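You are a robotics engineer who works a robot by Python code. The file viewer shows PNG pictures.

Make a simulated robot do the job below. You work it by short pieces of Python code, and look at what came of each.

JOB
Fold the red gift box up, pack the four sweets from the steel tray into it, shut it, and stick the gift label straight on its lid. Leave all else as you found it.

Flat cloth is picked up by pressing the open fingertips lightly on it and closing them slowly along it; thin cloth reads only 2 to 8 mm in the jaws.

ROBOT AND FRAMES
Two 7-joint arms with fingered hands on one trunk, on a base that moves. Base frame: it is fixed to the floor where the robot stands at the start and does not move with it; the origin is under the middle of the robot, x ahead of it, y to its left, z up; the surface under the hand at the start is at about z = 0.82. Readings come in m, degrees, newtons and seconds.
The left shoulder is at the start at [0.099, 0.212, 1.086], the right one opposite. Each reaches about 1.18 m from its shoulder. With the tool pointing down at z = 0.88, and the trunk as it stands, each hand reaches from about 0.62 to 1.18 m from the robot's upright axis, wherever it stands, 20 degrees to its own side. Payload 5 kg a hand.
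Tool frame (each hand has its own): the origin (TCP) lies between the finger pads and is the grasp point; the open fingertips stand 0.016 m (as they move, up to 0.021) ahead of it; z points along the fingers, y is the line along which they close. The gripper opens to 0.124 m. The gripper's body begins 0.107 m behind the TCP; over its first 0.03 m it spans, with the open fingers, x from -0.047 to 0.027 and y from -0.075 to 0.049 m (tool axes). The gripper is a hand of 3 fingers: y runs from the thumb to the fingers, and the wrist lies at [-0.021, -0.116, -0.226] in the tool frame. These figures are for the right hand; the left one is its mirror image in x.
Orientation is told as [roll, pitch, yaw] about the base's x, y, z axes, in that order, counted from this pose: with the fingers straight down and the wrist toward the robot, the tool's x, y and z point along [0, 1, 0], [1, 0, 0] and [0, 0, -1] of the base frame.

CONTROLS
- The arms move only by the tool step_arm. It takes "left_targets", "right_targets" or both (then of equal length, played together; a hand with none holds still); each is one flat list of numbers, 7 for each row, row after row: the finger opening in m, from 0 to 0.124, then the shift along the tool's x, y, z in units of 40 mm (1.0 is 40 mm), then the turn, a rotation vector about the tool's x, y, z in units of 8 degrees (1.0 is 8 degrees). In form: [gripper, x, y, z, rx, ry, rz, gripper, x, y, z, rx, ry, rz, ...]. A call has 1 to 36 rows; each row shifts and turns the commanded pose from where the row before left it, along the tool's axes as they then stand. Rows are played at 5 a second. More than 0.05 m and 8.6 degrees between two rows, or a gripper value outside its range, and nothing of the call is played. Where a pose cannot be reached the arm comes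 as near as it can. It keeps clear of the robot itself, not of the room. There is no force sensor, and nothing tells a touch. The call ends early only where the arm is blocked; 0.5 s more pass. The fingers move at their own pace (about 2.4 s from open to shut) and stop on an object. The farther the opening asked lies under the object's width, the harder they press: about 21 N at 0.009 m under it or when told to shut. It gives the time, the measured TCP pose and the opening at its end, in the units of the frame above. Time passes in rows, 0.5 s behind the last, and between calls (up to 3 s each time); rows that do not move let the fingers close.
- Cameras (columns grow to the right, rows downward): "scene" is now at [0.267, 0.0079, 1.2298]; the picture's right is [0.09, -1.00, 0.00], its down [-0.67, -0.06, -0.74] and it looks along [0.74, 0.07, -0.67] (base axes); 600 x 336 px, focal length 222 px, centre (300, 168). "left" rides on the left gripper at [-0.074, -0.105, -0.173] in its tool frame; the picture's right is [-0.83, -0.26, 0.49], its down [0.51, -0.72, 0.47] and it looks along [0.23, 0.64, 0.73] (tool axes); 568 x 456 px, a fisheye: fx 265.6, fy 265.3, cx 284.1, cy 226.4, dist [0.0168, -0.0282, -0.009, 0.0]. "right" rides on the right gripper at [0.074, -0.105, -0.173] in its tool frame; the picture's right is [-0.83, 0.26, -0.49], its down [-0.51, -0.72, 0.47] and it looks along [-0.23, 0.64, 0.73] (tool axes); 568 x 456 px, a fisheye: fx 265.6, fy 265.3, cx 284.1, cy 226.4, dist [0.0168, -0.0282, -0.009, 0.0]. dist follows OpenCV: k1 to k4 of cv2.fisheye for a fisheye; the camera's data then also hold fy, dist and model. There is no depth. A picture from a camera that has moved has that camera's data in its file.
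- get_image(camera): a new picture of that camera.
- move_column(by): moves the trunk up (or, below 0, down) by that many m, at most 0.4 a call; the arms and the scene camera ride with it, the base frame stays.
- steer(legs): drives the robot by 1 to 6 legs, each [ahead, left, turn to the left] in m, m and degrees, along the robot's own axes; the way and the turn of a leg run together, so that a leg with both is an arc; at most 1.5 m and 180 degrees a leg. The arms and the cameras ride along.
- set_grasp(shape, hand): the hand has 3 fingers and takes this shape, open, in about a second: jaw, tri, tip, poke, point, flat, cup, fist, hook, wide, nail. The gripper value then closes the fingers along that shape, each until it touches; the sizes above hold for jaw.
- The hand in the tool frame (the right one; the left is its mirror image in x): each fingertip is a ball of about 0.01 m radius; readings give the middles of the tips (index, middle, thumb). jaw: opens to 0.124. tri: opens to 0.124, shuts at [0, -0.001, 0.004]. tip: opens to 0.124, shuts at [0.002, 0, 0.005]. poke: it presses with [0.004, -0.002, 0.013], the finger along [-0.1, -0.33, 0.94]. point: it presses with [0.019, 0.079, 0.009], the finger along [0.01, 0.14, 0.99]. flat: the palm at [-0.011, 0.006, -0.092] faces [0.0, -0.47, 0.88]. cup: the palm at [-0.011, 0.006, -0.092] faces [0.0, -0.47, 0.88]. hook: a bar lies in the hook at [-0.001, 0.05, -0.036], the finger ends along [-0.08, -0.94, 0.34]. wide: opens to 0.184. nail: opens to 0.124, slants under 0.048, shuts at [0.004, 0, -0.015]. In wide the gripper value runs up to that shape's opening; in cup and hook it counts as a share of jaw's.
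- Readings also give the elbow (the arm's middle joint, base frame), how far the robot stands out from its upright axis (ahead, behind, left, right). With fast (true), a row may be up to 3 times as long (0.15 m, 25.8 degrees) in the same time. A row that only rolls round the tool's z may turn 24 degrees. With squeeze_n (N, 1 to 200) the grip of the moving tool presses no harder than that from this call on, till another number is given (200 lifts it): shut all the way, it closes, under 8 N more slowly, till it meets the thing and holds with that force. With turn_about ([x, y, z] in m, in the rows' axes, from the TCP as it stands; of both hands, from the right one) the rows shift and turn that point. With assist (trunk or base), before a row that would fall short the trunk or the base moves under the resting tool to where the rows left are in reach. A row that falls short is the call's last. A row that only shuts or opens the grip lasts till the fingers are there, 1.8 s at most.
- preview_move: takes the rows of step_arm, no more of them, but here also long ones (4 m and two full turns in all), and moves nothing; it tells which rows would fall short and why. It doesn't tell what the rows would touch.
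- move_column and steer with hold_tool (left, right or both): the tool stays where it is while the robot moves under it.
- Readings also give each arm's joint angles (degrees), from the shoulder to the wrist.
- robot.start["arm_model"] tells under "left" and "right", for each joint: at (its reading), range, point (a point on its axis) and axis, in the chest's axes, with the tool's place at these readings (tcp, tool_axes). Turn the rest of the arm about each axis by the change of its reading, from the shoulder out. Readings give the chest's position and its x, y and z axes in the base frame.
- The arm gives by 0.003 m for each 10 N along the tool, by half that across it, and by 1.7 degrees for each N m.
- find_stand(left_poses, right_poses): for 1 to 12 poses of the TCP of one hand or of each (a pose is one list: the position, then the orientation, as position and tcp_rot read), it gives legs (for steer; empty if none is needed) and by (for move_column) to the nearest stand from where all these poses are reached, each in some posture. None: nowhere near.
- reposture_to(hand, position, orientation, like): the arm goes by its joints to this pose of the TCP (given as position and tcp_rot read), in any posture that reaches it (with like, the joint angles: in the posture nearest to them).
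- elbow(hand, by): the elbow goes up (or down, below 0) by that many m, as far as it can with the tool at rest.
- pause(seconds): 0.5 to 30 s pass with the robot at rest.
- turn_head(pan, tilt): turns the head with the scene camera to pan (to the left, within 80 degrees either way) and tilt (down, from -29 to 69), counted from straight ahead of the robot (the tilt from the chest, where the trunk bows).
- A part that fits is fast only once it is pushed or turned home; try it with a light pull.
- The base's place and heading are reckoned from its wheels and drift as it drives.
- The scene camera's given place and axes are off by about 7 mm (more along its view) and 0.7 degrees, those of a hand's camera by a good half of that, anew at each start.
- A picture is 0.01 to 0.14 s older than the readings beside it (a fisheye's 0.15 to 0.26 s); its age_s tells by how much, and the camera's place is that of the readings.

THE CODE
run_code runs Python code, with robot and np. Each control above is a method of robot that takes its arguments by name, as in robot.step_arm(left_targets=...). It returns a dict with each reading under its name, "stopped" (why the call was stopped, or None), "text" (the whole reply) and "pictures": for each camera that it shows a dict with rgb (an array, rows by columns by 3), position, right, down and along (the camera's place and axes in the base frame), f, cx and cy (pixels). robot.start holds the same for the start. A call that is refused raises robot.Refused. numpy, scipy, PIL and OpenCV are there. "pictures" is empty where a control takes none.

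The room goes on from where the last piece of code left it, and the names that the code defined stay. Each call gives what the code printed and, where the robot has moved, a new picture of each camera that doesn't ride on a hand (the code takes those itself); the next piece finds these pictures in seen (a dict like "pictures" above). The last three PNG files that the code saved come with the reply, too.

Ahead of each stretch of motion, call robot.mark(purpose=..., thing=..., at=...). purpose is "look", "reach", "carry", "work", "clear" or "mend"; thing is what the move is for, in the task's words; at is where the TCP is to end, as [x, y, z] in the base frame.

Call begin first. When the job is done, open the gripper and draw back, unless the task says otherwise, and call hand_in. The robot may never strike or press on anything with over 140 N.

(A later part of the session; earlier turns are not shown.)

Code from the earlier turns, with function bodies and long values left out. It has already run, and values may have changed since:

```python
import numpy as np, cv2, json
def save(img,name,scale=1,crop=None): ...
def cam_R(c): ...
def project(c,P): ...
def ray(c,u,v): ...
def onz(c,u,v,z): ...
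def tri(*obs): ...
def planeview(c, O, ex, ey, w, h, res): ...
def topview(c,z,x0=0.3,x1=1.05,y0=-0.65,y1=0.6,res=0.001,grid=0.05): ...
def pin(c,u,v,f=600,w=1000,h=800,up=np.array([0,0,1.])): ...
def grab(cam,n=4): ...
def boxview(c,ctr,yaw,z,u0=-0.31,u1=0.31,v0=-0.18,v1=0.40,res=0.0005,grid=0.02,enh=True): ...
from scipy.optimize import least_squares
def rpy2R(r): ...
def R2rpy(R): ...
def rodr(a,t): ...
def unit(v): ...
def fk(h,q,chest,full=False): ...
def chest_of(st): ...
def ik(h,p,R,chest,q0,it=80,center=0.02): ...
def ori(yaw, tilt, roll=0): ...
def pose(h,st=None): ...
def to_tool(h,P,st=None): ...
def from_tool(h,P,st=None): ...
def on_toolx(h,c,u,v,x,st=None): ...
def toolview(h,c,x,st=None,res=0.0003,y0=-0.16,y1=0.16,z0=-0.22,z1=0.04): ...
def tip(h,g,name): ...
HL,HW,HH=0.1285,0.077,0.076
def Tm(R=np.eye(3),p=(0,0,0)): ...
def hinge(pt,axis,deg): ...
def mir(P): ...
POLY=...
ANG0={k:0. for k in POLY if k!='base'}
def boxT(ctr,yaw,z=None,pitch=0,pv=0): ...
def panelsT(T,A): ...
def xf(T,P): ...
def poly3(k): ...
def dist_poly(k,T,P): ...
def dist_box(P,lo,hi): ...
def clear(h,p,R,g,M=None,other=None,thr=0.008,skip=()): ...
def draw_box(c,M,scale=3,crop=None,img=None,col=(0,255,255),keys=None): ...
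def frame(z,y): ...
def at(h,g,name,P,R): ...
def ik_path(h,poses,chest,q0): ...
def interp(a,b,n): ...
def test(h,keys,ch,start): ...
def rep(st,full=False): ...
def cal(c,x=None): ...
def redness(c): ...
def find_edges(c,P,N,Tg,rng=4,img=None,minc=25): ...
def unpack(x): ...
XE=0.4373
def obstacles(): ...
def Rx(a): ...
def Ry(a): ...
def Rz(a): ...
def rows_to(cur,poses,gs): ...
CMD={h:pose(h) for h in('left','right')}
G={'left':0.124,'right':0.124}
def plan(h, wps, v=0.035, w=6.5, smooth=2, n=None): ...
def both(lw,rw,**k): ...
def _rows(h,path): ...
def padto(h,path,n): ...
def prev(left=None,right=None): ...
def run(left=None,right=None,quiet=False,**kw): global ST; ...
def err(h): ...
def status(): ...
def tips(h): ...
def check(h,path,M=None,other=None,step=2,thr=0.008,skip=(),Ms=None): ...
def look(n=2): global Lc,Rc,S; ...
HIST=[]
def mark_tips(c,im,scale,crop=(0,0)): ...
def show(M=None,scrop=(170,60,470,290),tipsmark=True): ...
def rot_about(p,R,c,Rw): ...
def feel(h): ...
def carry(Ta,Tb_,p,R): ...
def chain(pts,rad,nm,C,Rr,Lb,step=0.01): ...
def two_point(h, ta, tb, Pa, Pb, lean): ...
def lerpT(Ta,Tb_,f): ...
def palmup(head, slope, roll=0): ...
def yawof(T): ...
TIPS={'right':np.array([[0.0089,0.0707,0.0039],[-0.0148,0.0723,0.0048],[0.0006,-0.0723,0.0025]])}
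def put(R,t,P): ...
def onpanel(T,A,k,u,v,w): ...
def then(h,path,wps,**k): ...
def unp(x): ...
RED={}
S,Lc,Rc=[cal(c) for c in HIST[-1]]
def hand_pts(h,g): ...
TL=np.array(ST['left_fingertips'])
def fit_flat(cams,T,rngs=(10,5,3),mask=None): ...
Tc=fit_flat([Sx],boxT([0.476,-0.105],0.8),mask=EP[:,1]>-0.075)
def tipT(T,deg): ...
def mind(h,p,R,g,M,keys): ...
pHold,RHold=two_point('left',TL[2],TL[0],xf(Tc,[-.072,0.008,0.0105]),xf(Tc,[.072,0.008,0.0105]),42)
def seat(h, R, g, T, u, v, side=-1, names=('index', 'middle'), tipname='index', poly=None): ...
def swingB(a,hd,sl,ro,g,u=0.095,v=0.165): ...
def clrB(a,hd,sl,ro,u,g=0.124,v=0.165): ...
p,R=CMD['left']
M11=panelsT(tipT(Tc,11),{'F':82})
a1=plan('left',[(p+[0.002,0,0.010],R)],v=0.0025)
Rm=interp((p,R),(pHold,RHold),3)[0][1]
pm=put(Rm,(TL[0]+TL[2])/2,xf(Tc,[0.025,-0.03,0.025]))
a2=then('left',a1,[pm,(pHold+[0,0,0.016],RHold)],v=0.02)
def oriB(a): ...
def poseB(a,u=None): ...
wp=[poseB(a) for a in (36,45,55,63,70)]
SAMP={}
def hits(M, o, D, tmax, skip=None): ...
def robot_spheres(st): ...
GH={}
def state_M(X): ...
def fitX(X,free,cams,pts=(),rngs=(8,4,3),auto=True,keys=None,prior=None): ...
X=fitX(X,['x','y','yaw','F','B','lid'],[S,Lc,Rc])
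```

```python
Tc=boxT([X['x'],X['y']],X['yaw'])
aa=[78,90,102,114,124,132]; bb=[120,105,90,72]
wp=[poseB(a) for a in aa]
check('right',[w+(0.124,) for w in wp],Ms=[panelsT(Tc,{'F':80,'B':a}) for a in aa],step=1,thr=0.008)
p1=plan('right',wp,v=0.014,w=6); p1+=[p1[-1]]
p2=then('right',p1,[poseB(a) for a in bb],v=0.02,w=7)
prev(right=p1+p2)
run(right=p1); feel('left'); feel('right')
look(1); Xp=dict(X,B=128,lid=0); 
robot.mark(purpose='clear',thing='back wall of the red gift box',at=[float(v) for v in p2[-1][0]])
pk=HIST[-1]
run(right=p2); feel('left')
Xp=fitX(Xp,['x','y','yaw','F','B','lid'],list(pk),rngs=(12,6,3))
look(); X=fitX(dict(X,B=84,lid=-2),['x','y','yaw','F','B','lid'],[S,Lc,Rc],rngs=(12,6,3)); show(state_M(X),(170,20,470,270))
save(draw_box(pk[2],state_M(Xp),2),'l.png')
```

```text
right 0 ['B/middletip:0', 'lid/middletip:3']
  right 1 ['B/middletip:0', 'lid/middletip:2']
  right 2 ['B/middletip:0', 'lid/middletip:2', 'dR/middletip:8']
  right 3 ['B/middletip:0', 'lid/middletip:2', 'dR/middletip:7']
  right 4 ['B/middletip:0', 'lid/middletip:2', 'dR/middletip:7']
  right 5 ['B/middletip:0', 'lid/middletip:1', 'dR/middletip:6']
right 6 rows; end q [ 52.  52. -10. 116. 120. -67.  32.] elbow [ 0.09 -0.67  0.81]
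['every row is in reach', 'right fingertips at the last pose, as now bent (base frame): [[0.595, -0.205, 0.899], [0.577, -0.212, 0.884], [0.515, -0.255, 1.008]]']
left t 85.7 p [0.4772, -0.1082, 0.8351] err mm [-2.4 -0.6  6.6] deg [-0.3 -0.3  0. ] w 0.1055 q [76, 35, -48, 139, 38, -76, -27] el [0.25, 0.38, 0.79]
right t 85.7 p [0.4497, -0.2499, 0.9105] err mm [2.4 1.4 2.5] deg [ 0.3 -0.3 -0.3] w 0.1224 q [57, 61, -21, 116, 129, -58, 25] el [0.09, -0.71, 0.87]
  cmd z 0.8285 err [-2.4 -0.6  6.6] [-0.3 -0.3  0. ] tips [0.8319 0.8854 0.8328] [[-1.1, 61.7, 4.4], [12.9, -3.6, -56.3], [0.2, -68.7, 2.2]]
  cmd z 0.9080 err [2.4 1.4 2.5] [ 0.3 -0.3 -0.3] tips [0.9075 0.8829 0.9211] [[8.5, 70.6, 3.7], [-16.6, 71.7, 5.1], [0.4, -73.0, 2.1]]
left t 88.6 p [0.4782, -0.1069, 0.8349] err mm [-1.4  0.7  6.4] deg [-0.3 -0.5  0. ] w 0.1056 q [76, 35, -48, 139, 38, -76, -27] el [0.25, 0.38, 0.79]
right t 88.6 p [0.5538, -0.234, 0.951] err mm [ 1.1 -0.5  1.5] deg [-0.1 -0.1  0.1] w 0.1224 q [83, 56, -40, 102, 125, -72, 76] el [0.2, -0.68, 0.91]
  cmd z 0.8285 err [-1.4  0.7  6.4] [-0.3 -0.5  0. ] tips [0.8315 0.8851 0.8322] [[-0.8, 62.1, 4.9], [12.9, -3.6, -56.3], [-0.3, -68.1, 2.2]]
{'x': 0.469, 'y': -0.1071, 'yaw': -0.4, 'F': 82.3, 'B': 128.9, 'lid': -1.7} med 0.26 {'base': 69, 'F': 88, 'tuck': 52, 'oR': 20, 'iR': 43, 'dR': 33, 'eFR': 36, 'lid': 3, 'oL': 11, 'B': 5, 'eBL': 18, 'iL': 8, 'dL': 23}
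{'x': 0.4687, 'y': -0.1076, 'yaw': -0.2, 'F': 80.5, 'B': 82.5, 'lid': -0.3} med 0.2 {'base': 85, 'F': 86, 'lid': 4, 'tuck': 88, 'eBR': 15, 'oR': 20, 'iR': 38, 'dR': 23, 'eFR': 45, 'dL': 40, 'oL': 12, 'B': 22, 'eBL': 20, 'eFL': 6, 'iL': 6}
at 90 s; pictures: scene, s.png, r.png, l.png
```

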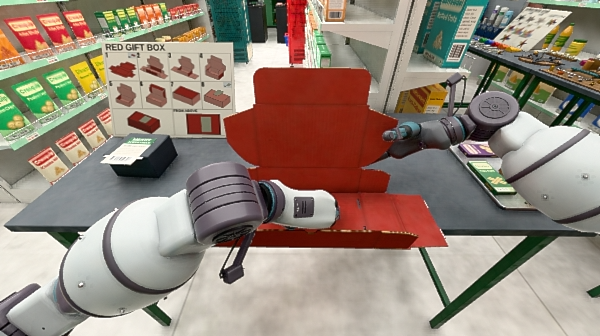

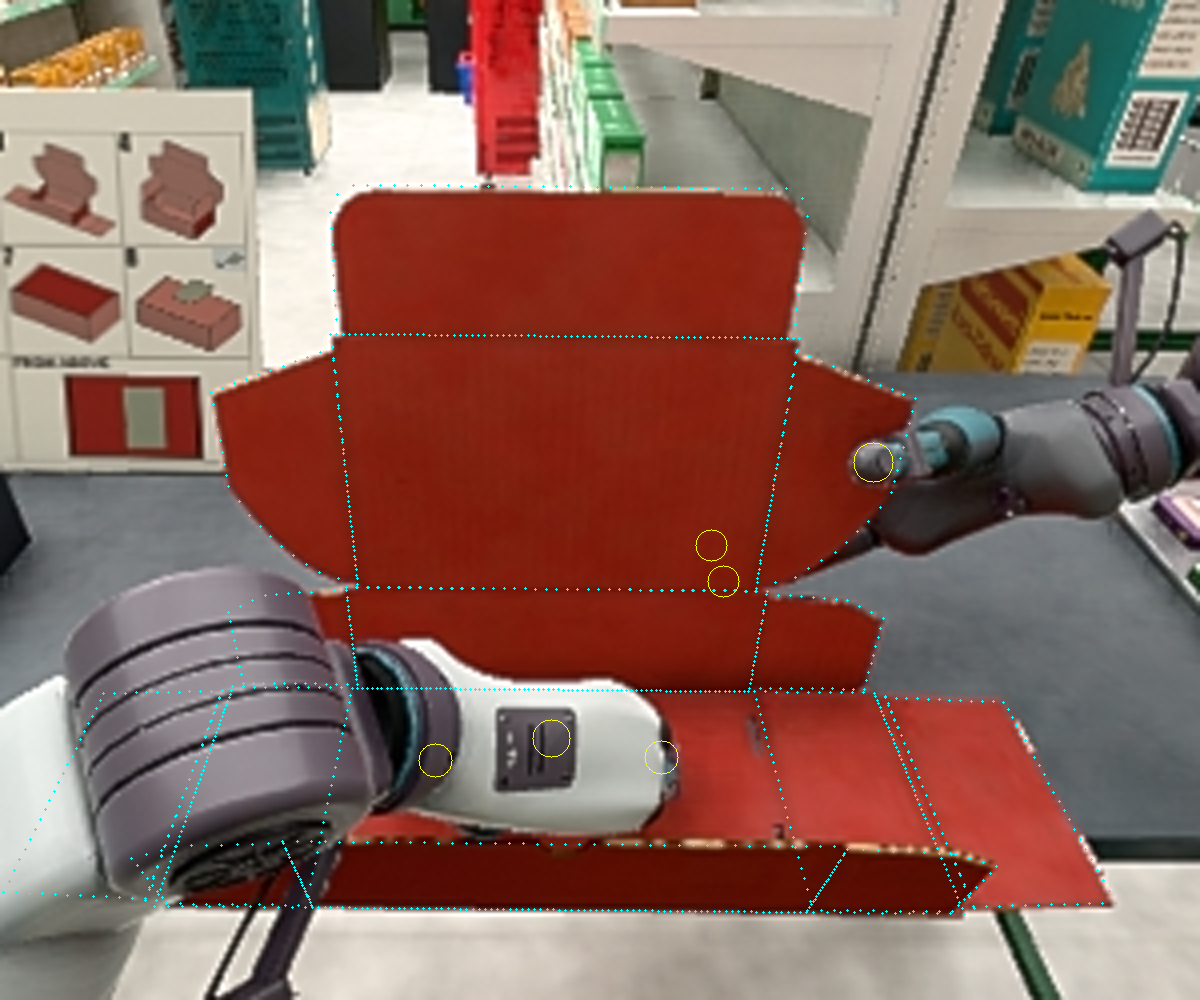

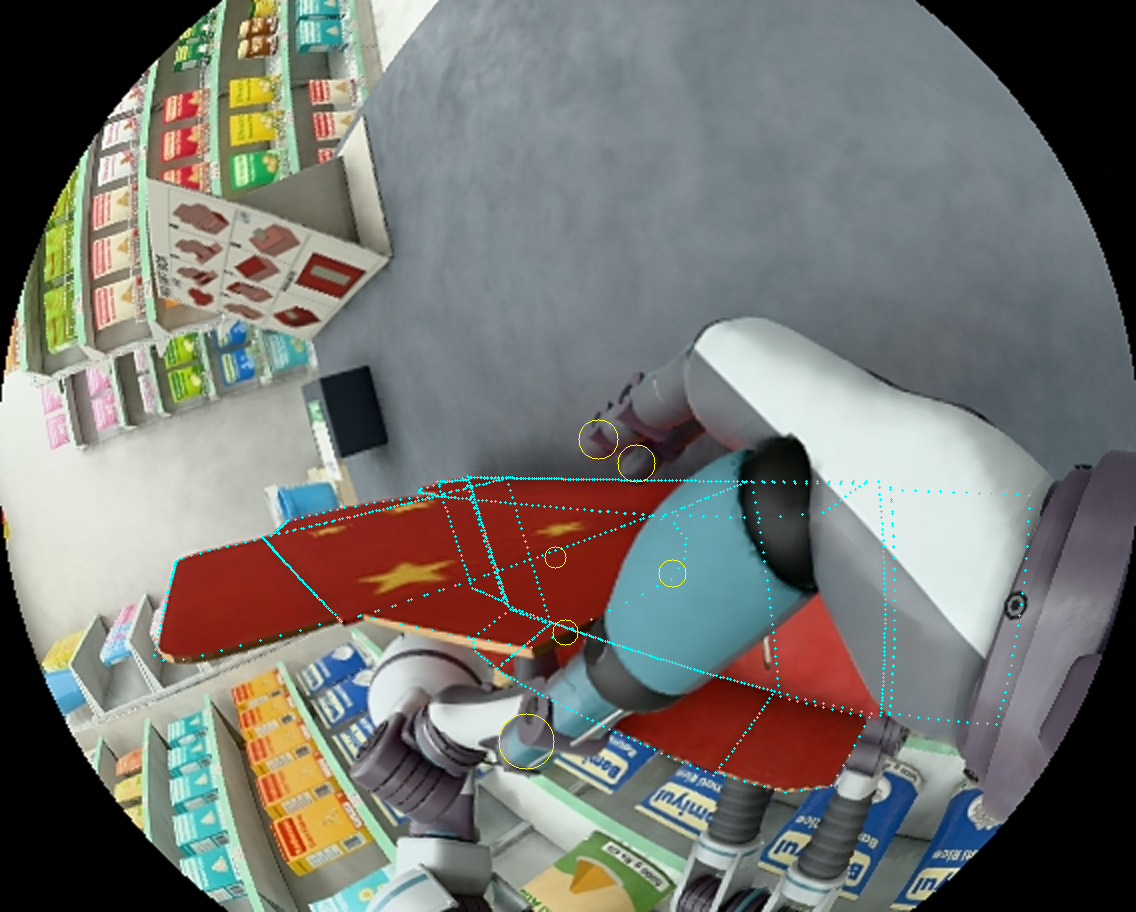

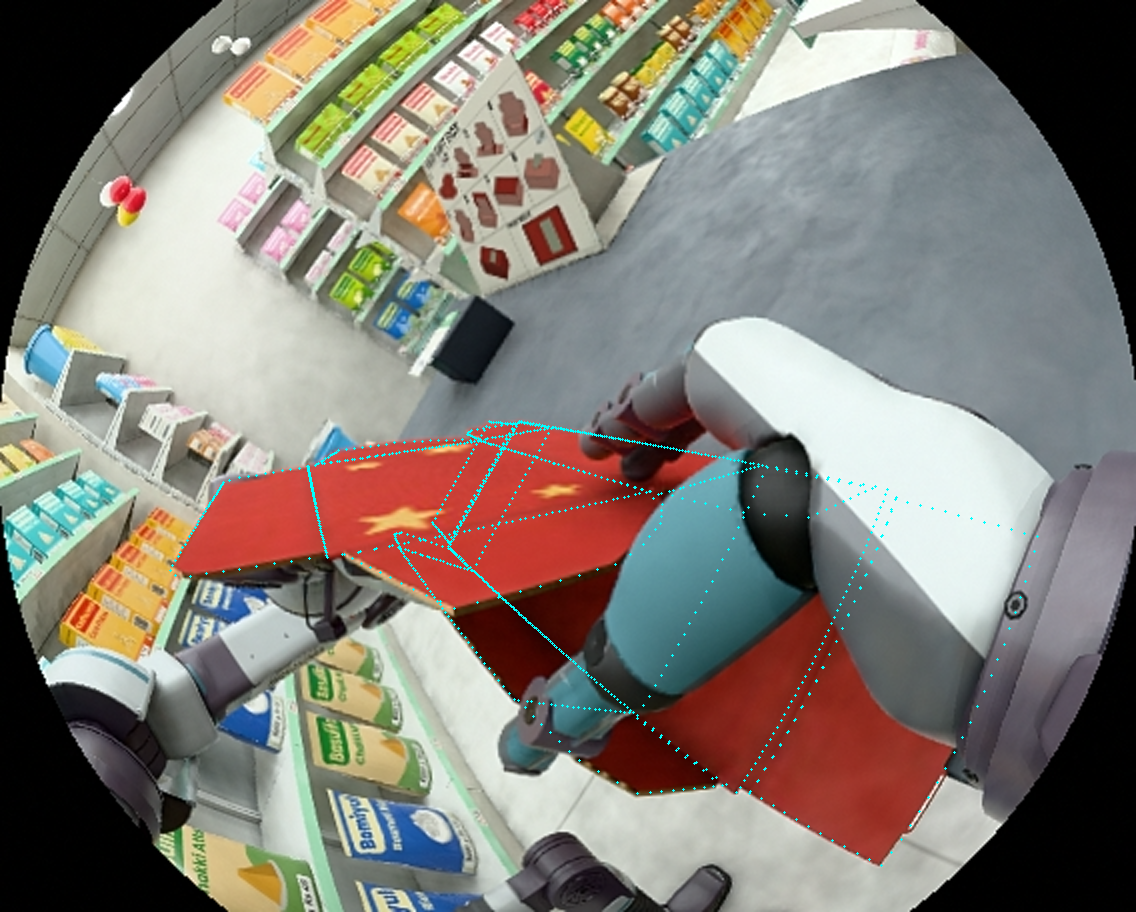

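```python
look(); X=fitX(X,['x','y','yaw','F','B','lid'],[S,Lc,Rc],rngs=(4,3))
for k in (9,10,11,12):
    print(k,HIST[k][0]['st']['time'])
fitX(dict(x=0.5455,y=-0.1233,yaw=16.65,F=85),['x','y','yaw','F'],list(HIST[10]))
fitX(dict(x=0.5455,y=-0.1233,yaw=16.65,F=85),['x','y','yaw','F'],list(HIST[11]))
Tc=boxT([X['x'],X['y']],X['yaw'])
print(mind('left',*pose('left'),0.11,panelsT(Tc,{'F':80,'B':136}),['B','lid','tuck','dL','F']),mind('left',*pose('left'),0.11,panelsT(Tc,{'F':80,'B':136,'lid':-10}),['B','lid','tuck','dL','F']))
for v in(0.165,0.155):
  p,R,M=swingB(138,*oriB(138),0.124,0.104,v); print(clear('right',p,R,0.124,panelsT(Tc,{'F':80,'B':138,'lid':-10}),('left',)+pose('left')+(0.11,),0.012))
```

```text
{'x': 0.4687, 'y': -0.1077, 'yaw': -0.2, 'F': 80.7, 'B': 82.5, 'lid': -0.3} med 0.2 {'base': 85, 'F': 86, 'lid': 4, 'tuck': 88, 'eBR': 15, 'oR': 20, 'iR': 38, 'dR': 23, 'eFR': 45, 'dL': 40, 'oL': 12, 'B': 22, 'eBL': 20, 'eFL': 6, 'iL': 6}
9 47.6
10 49.7
11 53.8
12 57.0
{'x': 0.5479, 'y': -0.1228, 'yaw': 17.4, 'F': 84.9} med 0.23 {'base': 25, 'F': 103, 'B': 1, 'lid': 5, 'tuck': 79, 'eBR': 21, 'dR': 32, 'eFL': 26, 'oL': 10, 'iL': 26, 'iR': 17, 'eFR': 29, 'dL': 26, 'oR': 1}
{'x': 0.5459, 'y': -0.1219, 'yaw': 17.1, 'F': 84.9} med 0.24 {'base': 36, 'F': 91, 'eBR': 18, 'oR': 12, 'iR': 60, 'dR': 30, 'eFR': 22, 'eFL': 11, 'oL': 11, 'iL': 20, 'lid': 3, 'tuck': 44, 'eBL': 16, 'dL': 26}
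{'B': 14.0, 'lid': -35.0, 'tuck': -40.0, 'dL': -8.0, 'F': 6.0} {'B': 14.0, 'lid': -9.0, 'tuck': -9.0, 'dL': 5.0, 'F': 6.0}
['B/middletip:0', 'lid/middletip:1', 'eBR/middle1:7', 'dR/middletip:4']
['B/middletip:0', 'lid/middletip:7', 'eBR/middle1:7', 'eFR/thumbtip:11', 'dR/middletip:10']
at 92 s; pictures: none, as the robot has not moved
```

```python
def poseB(a,v=0.157):
    p,R,M=swingB(a,*oriB(a),0.124,np.interp(a,[30,130],[0.095,0.104]),v); return p,R
p1=plan('right',[poseB(a) for a in (85,100,115,128,140)],v=0.016,w=7); p1+=[p1[-1]]*2
p2=then('right',p1,[poseB(a) for a in (125,110,95,76)],v=0.02,w=7)
robot.mark(purpose='work',thing='back wall of the red gift box (bend past upright)',at=[float(v) for v in p1[-1][0]])
run(right=p1,quiet=True); look(1); pk=HIST[-1]
robot.mark(purpose='clear',thing='back wall of the red gift box',at=[float(v) for v in p2[-1][0]])
run(right=p2); feel('left')
Xp=fitX(dict(X,B=137,lid=-12),['x','y','yaw','F','B','lid'],list(pk),rngs=(12,6,3))
look(); X=fitX(dict(X,B=88,lid=-3),['x','y','yaw','F','B','lid'],[S,Lc,Rc],rngs=(12,6,3)); show(state_M(X),(170,20,470,270))
save(draw_box(pk[2],state_M(Xp),2),'l.png')
```

```text
left t 97.1 p [0.478, -0.1082, 0.8362] err mm [-1.6 -0.6  7.7] deg [-0.3 -0.4 -0.1] w 0.1051 q [76, 35, -48, 139, 38, -76, -27] el [0.25, 0.38, 0.79]
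right t 97.1 p [0.5432, -0.2363, 0.944] err mm [0.5 0.2 2. ] deg [-0.   0.1  0.1] w 0.1223 q [81, 57, -39, 103, 126, -70, 72] el [0.19, -0.69, 0.91]
  cmd z 0.8285 err [-1.6 -0.6  7.7] [-0.3 -0.4 -0.1] tips [0.8329 0.8864 0.8346] [[-0.6, 62.3, 4.9], [12.9, -3.6, -56.3], [1.1, -68.3, 2.0]]
{'x': 0.4678, 'y': -0.1074, 'yaw': -0.9, 'F': 82.5, 'B': 131.2, 'lid': -5.7} med 0.33 {'base': 71, 'F': 88, 'tuck': 47, 'oR': 20, 'iR': 43, 'dR': 36, 'eFR': 35, 'lid': 3, 'oL': 12, 'dL': 24, 'B': 8, 'eBL': 18, 'iL': 10}
{'x': 0.4674, 'y': -0.108, 'yaw': -1.2, 'F': 81.2, 'B': 86.4, 'lid': -0.9} med 0.23 {'base': 85, 'F': 85, 'lid': 4, 'tuck': 88, 'eBR': 15, 'oR': 20, 'iR': 40, 'dR': 24, 'eFR': 43, 'dL': 40, 'oL': 12, 'B': 22, 'eBL': 19, 'iL': 7}
at 99 s; pictures: scene, s.png, r.png, l.png
```

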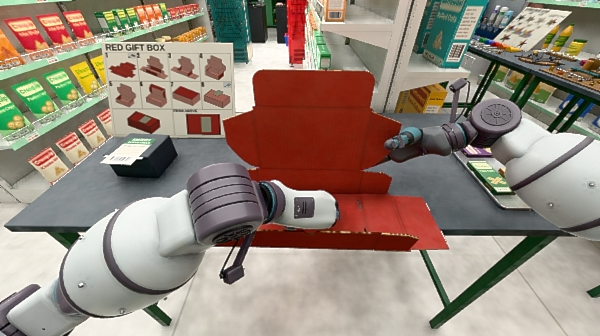

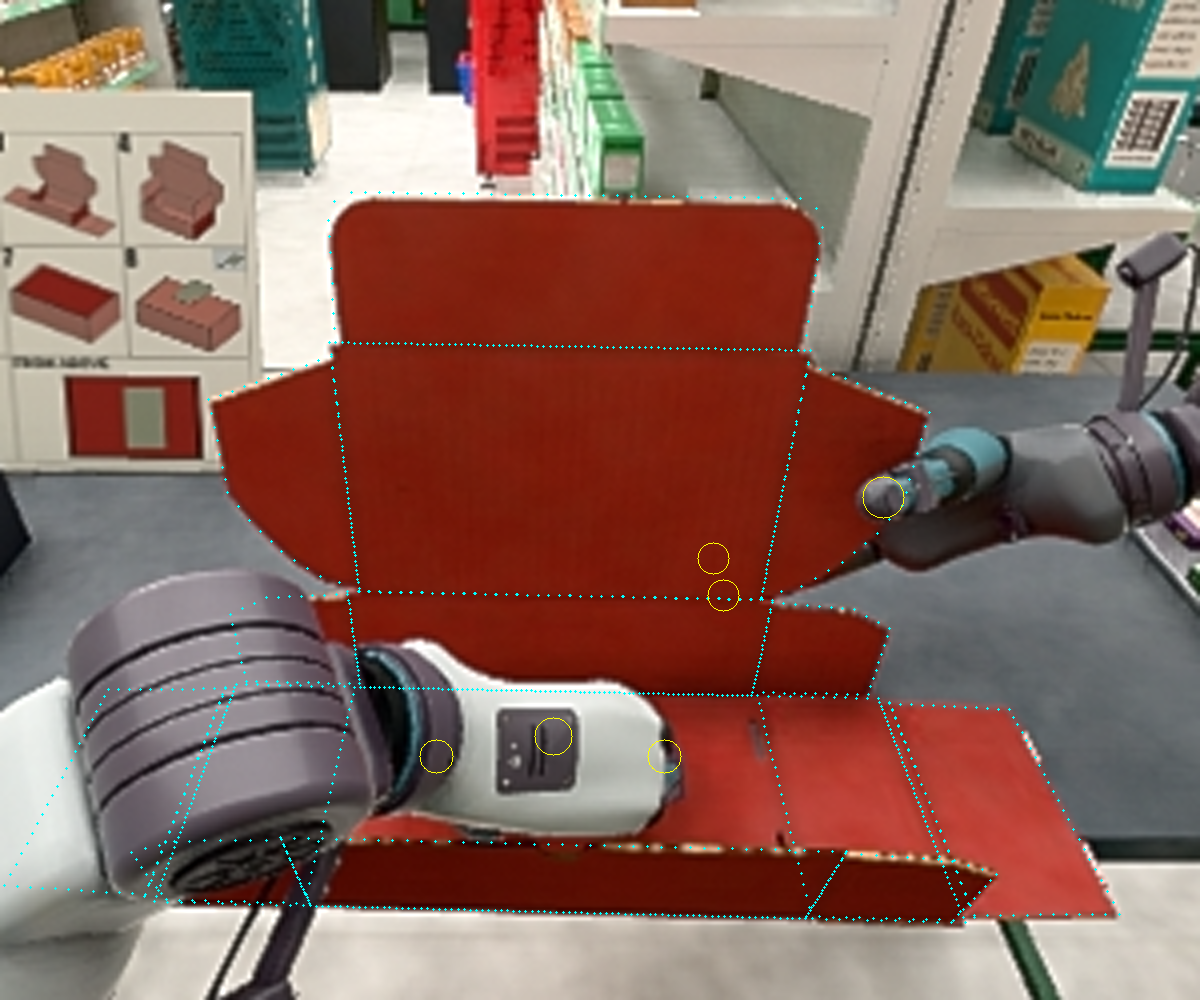

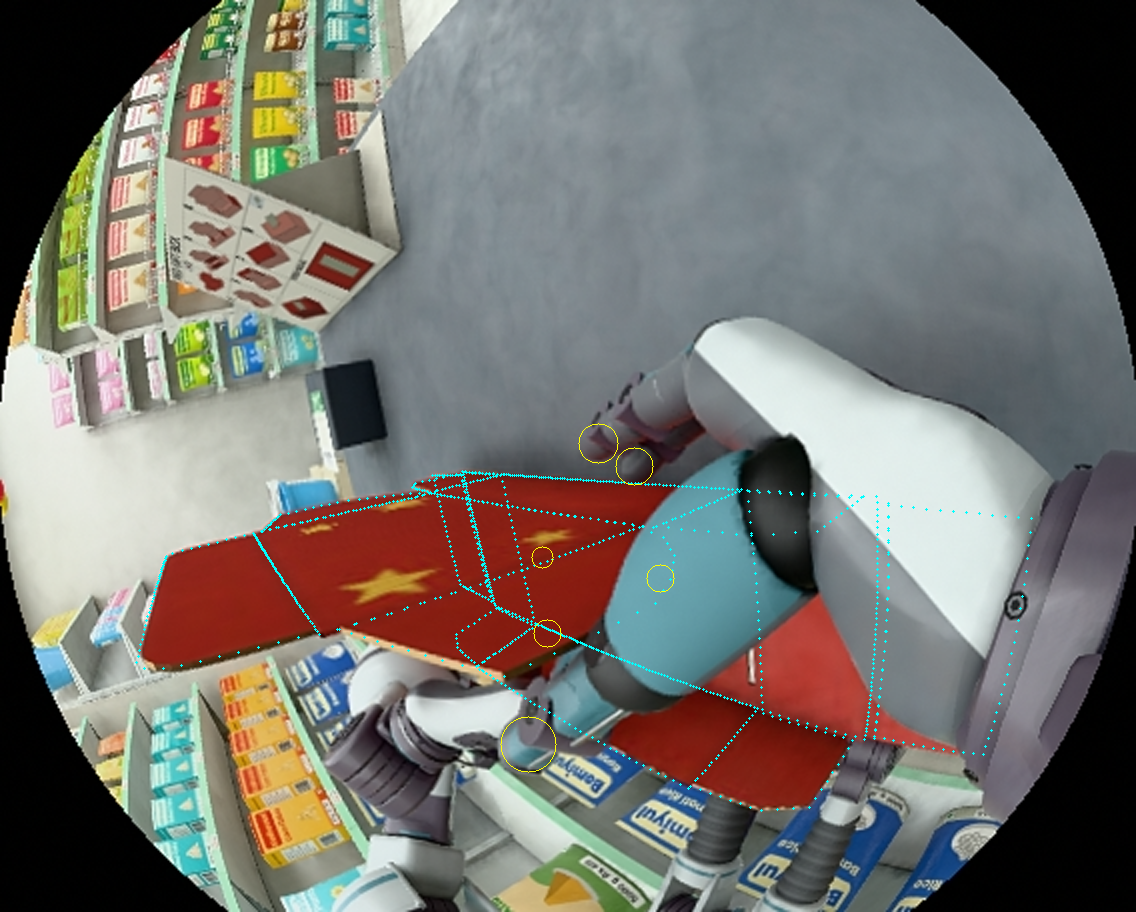

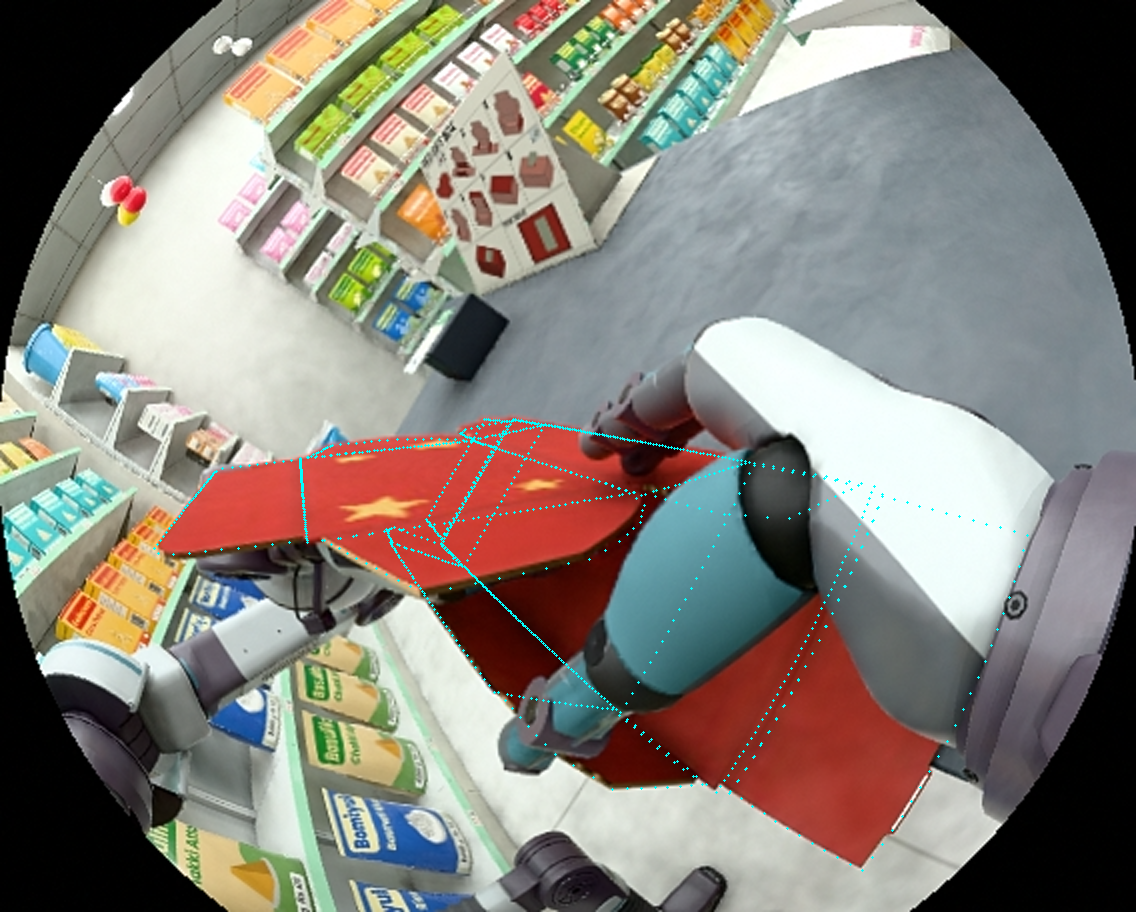

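```python
Tc=boxT([X['x'],X['y']],X['yaw'])
def seat2(h,R,g,k,T,u,v,side=-1,names=('index','middle'),ref=None,gap=0.0):
    C,r,Lb=hand_pts(h,g); m=np.array([l.startswith(names) for l in Lb])
    t=np.mean([C[Lb.index(n+'tip')] for n in (ref or names)],0)
    p0=xf(T,[u,v,0])-R@t; P=C[m]@R.T; n=side*T[:3,2]
    for d in np.arange(0.07,-0.01,-0.0005):
        if (dist_poly(k,T,P+p0+n*d)-r[m]).min()<=0.0012+gap: break
    return p0+n*d,R
def XM(**k): return state_M(dict(X,**k))
def checkseq(h,seq,other=None,thr=0.008):
    check(h,[(p,R,g) for (p,R),g,M in seq],Ms=[M for _,_,M in seq],other=other,step=1,thr=thr)
gL=0.085
TL85=np.array([tip('left',gL,'index'),tip('left',gL,'middle'),tip('left',gL,'thumb')])
pH2,RH2=two_point('left',TL85[2],TL85[0],xf(Tc,[-.113,0.022,0.0115]),xf(Tc,[-.009,0.022,0.0115]),6)
print(mind('left',pH2,RH2,gL,XM(F=135),['F','eFL','B','lid','tuck','dL','eBL']))
def earB(a):
    M=XM(eBR=a); R=palmup(np.interp(a,[0,50,130],[108,100,72])+X['yaw'],10,np.interp(a,[0,130],[-25,-15]))
    return seat2('right',R,0.124,'eBR',M['eBR'],np.interp(a,[0,130],[0.175,0.175]),0.077+0.034),0.124,M
seq=[earB(a) for a in (0,15,30,50,70,90,110,130)]
checkseq('right',seq,[(pH2,RH2,gL)])
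for s in seq: print(xf(np.linalg.inv(Tc),TIPS['right']@s[0][1].T+s[0][0]).round(3).tolist())
```

```text
{'F': 22.0, 'eFL': 28.0, 'B': 30.0, 'lid': 30.0, 'tuck': 43.0, 'dL': 23.0, 'eBL': 46.0}
  right 0 ['eBR/middletip:0']
  right 1 ['eBR/middletip:0']
  right 2 ['eBR/middletip:0']
  right 3 ['eBR/middletip:-0']
  right 4 ['eBR/middletip:0']
  right 5 ['eBR/middletip:-0']
  right 6 ['eBR/indextip:0']
  right 7 ['eBR/indextip:0']
right 8 rows; end q [ 67.  76. -37. 134.  97. -37. 141.] elbow [ 0.07 -0.76  0.98]
[[0.171, 0.11, 0.039], [0.178, 0.09, 0.028], [0.209, 0.054, 0.165]]
[[0.175, 0.096, 0.04], [0.181, 0.075, 0.029], [0.21, 0.04, 0.167]]
[[0.174, 0.081, 0.041], [0.18, 0.06, 0.03], [0.206, 0.026, 0.169]]
[[0.167, 0.062, 0.042], [0.171, 0.041, 0.032], [0.195, 0.009, 0.172]]
[[0.154, 0.048, 0.042], [0.155, 0.026, 0.033], [0.175, -0.005, 0.174]]
[[0.137, 0.041, 0.043], [0.135, 0.018, 0.034], [0.151, -0.011, 0.175]]
[[0.121, 0.039, 0.042], [0.117, 0.017, 0.034], [0.13, -0.01, 0.176]]
[[0.107, 0.042, 0.042], [0.101, 0.021, 0.034], [0.111, -0.004, 0.177]]
at 99 s; pictures: none, as the robot has not moved
```

```python
p,R=CMD['left']
lw=[(p+[0,0,0.018],R),(pH2+[0,0,0.012],RH2,gL)]
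(pe,Re),_,_=earB(0)
pr,Rr_=CMD['right']
eu=Tc[:3,0]; ev=Tc[:3,1]
rw=[(pr+eu*0.06+ev*0.006,Rr_),(pe+ev*0.012,Re)]
lp,rp=both(lw,rw,v=0.022)
lp+=then('left',lp,[(pH2-[0,0,0.005],RH2)],v=0.005)
check('left',lp,XM(),rp,step=1,skip=('table','base')); check('right',rp,XM(),lp,step=1)
robot.mark(purpose='reach',thing='back right ear of the red gift box',at=[float(v) for v in pe])
run(lp,rp); feel('left')
p1=plan('right',[earB(a)[0] for a in (0,15,30,50,70,90,110,128)],v=0.012,w=6); p1+=[p1[-1]]
robot.mark(purpose='work',thing='back right ear of the red gift box (fold in)',at=[float(v) for v in p1[-1][0]])
run(right=p1,quiet=True); look(1); pk=HIST[-1]
pe,Re=CMD['right']
p2=plan('right',[(pe+eu*0.03-ev*0.008,Re),(pe+eu*0.07-ev*0.012,Re)],v=0.018)
robot.mark(purpose='clear',thing='back right ear of the red gift box',at=[float(v) for v in p2[-1][0]])
run(right=p2)
look(); X['eBR']=85; X=fitX(X,['x','y','yaw','F','B','lid'],[S,Lc,Rc],rngs=(6,3),keys=[k for k in SAMP if k!='eBR']); show(state_M(X),(220,100,470,290))
save(draw_box(pk[0],XM(eBR=128),4,(220,100,470,290)),'l.png')
```

```text
left 11 ['oL/thumbtip:6']
  left 12 ['oL/thumbtip:5']
left 13 rows; end q [ 96.  45. -57. 120.  87. -72. -26.] elbow [0.29 0.45 0.92]
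  right 0 ['dR/thumb6:7']
right 8 rows; end q [ 77.  56. -31.  97. 124. -84.  83.] elbow [ 0.18 -0.68  0.89]
left t 101.5 p [0.4893, -0.0474, 0.8385] err mm [-1.3  0.6  6.5] deg [ 0.7 -0.3  0. ] w 0.084 q [83, 36, -39, 121, 80, -87, -27] el [0.29, 0.39, 0.83]
right t 101.5 p [0.5564, -0.3035, 0.9214] err mm [1.6 0.9 1. ] deg [-0.   0.1  0.2] w 0.1223 q [82, 60, -41, 96, 128, -80, 81] el [0.18, -0.7, 0.93]
  cmd z 0.8320 err [-1.3  0.6  6.5] [ 0.7 -0.3  0. ] tips [0.8335 0.8958 0.8355] [[0.5, 51.9, 5.5], [12.9, -3.6, -56.3], [0.4, -53.6, 2.7]]
left t 106.3 p [0.4904, -0.0465, 0.8383] err mm [-0.2  1.5  6.3] deg [ 0.7 -0.2  0.1] w 0.0853 q [83, 36, -39, 121, 80, -87, -27] el [0.28, 0.39, 0.83]
right t 106.3 p [0.4672, -0.2903, 0.9285] err mm [2.2 0.5 0.3] deg [0.  0.1 0.1] w 0.1219 q [68, 89, -42, 131, 122, -32, 115] el [0.01, -0.77, 1.07]
{'x': 0.4636, 'y': -0.0963, 'yaw': -3.9, 'F': 78.9, 'B': 86.5, 'lid': -5.1, 'eBR': 85.0} med 0.7 {'base': 7, 'F': 7, 'lid': 2, 'tuck': 7, 'oR': 4, 'eBL': 11, 'eFL': 8, 'oL': 6, 'dR': 3}
at 106 s; pictures: scene, s.png, r.png, l.png
```

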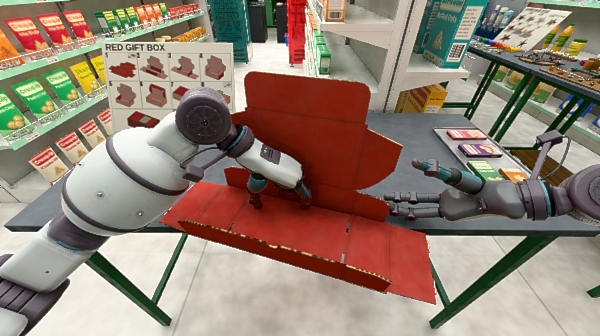

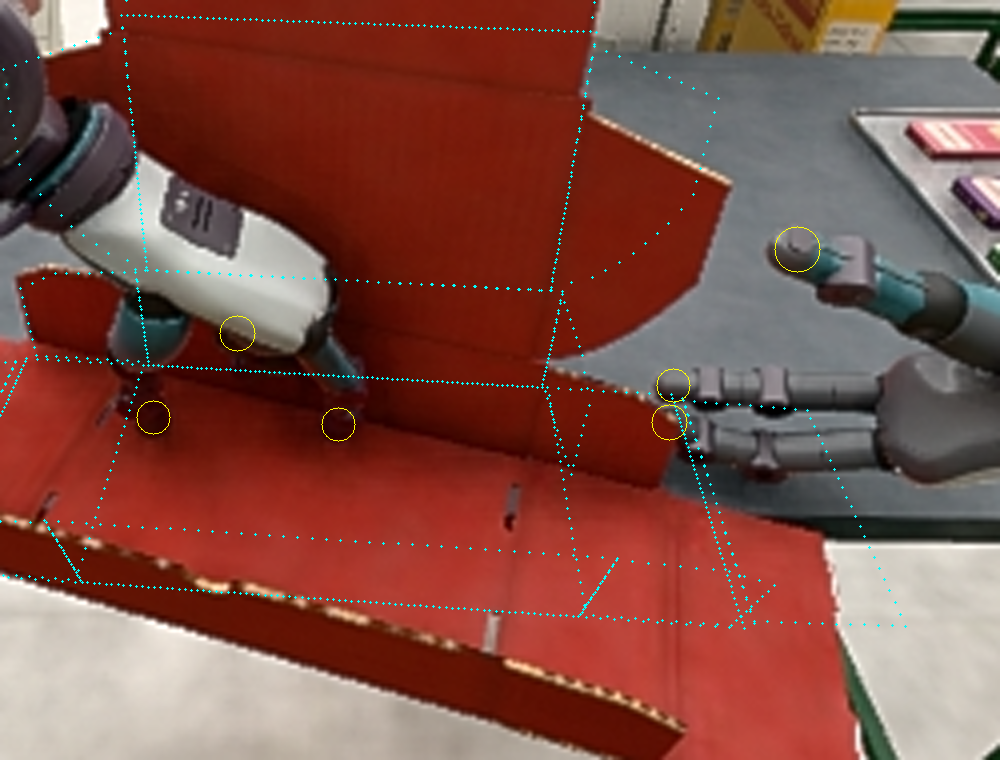

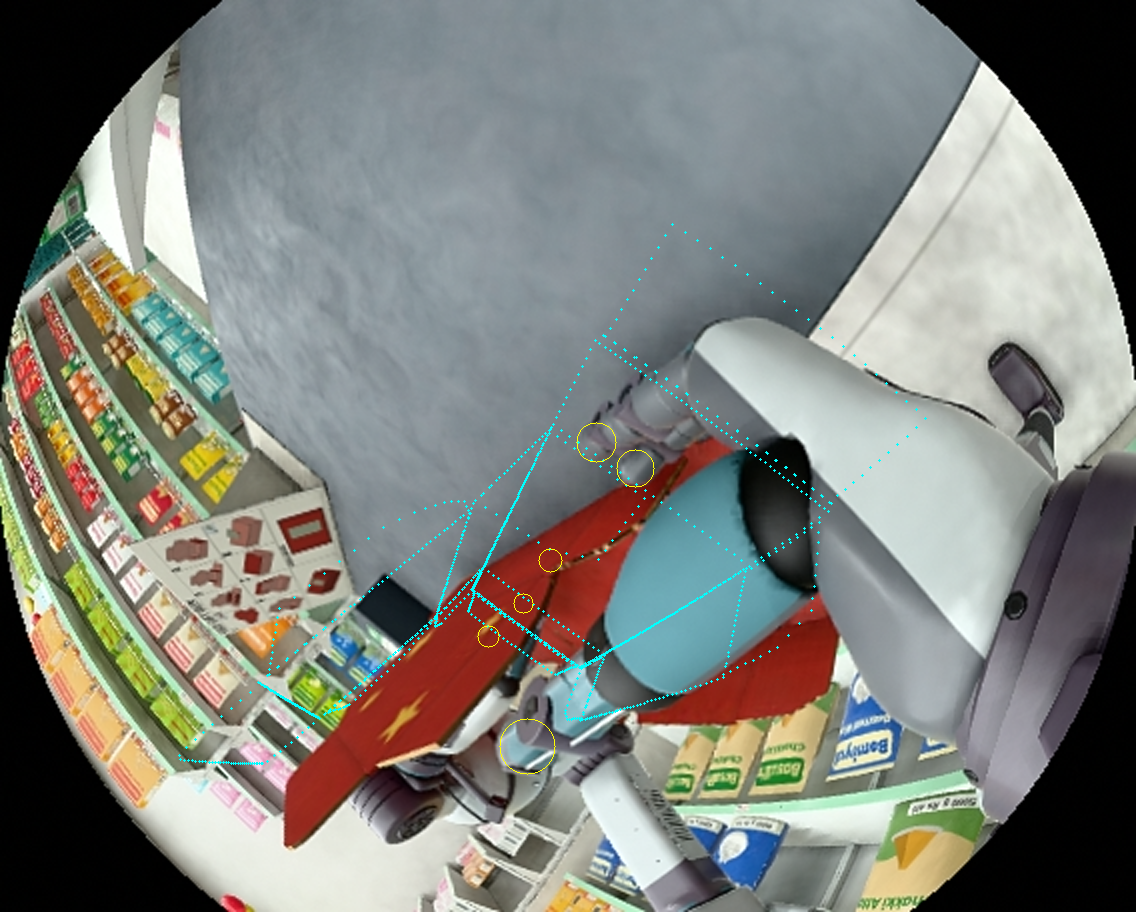

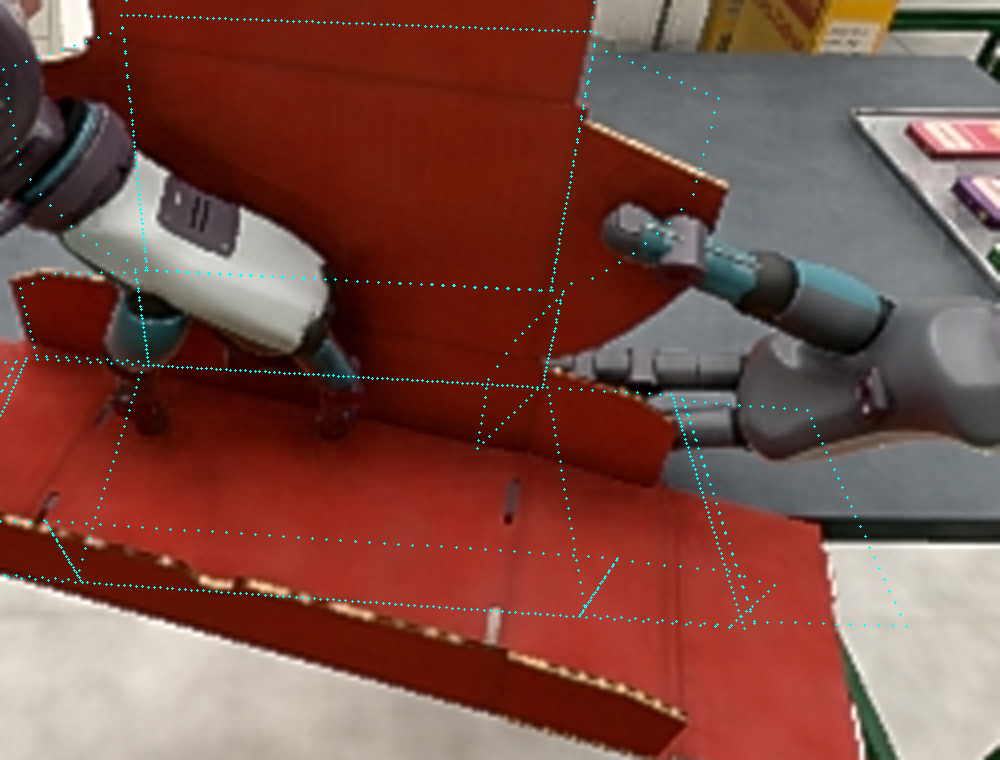

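```python
def px(x,y,crop=(220,100),sc=4): return np.array([crop[0]+(x+0.5)/sc-0.5,crop[1]+(y+0.5)/sc-0.5])
X=dict(X,x=0.435,y=-0.09,yaw=-15,F=81,B=86,lid=0,eBR=3)
X=fitX(X,['x','y','yaw'],[S],pts=[(S,'iR',(0.285,0.070),px(822,538)),(S,'base',(0.122,0.040),px(514,505)),(S,'base',(-0.122,-0.040),px(45,505))],auto=False)
look(); X=fitX(X,['x','y','yaw','F','B','lid','eBR'],[S,Lc,Rc],rngs=(8,5,3)); show(state_M(X),(150,50,470,320))
Tc=boxT([X['x'],X['y']],X['yaw'])
print(xf(np.linalg.inv(Tc),tips('left')).round(4),xf(np.linalg.inv(Tc),tips('right')).round(4))
def com(M):
    tot=0;c=np.zeros(3)
    for k,V in POLY.items():
        V=np.array(V);W_=np.roll(V,-1,0);cr=V[:,0]*W_[:,1]-V[:,1]*W_[:,0];a=cr.sum()/2;cc=((V+W_)*cr[:,None]).sum(0)/(6*a)
        tot+=abs(a);c+=abs(a)*xf(M[k],[*cc,0])
    return c/tot,tot
print(com(state_M(X)),XE)
```

```text
{'x': 0.4428, 'y': -0.0649, 'yaw': -17.5, 'F': 81.0, 'B': 86.0, 'lid': 0.0, 'eBR': 3.0} med 0.24 {}
{'x': 0.439, 'y': -0.0638, 'yaw': -16.5, 'F': 83.6, 'B': 87.4, 'lid': -1.7, 'eBR': 5.0} med 0.29 {'base': 72, 'F': 71, 'lid': 8, 'tuck': 85, 'eBR': 31, 'oR': 10, 'iR': 56, 'dR': 66, 'eFR': 35, 'eBL': 32, 'eFL': 13, 'oL': 21, 'iL': 20, 'dL': 31, 'B': 36, 'sL': 1}
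[[ 0.0184  0.0583  0.0123]
 [-0.0374  0.05    0.0778]
 [-0.0856  0.0301  0.0145]] [[0.1983 0.1171 0.0421]
 [0.1974 0.0934 0.0364]
 [0.2151 0.0725 0.1777]]
(array([ 0.46497214, -0.07142509,  0.88669021]), np.float64(0.20851300000000003)) 0.4373
at 106 s; pictures: s.png, l.png, r.png
```

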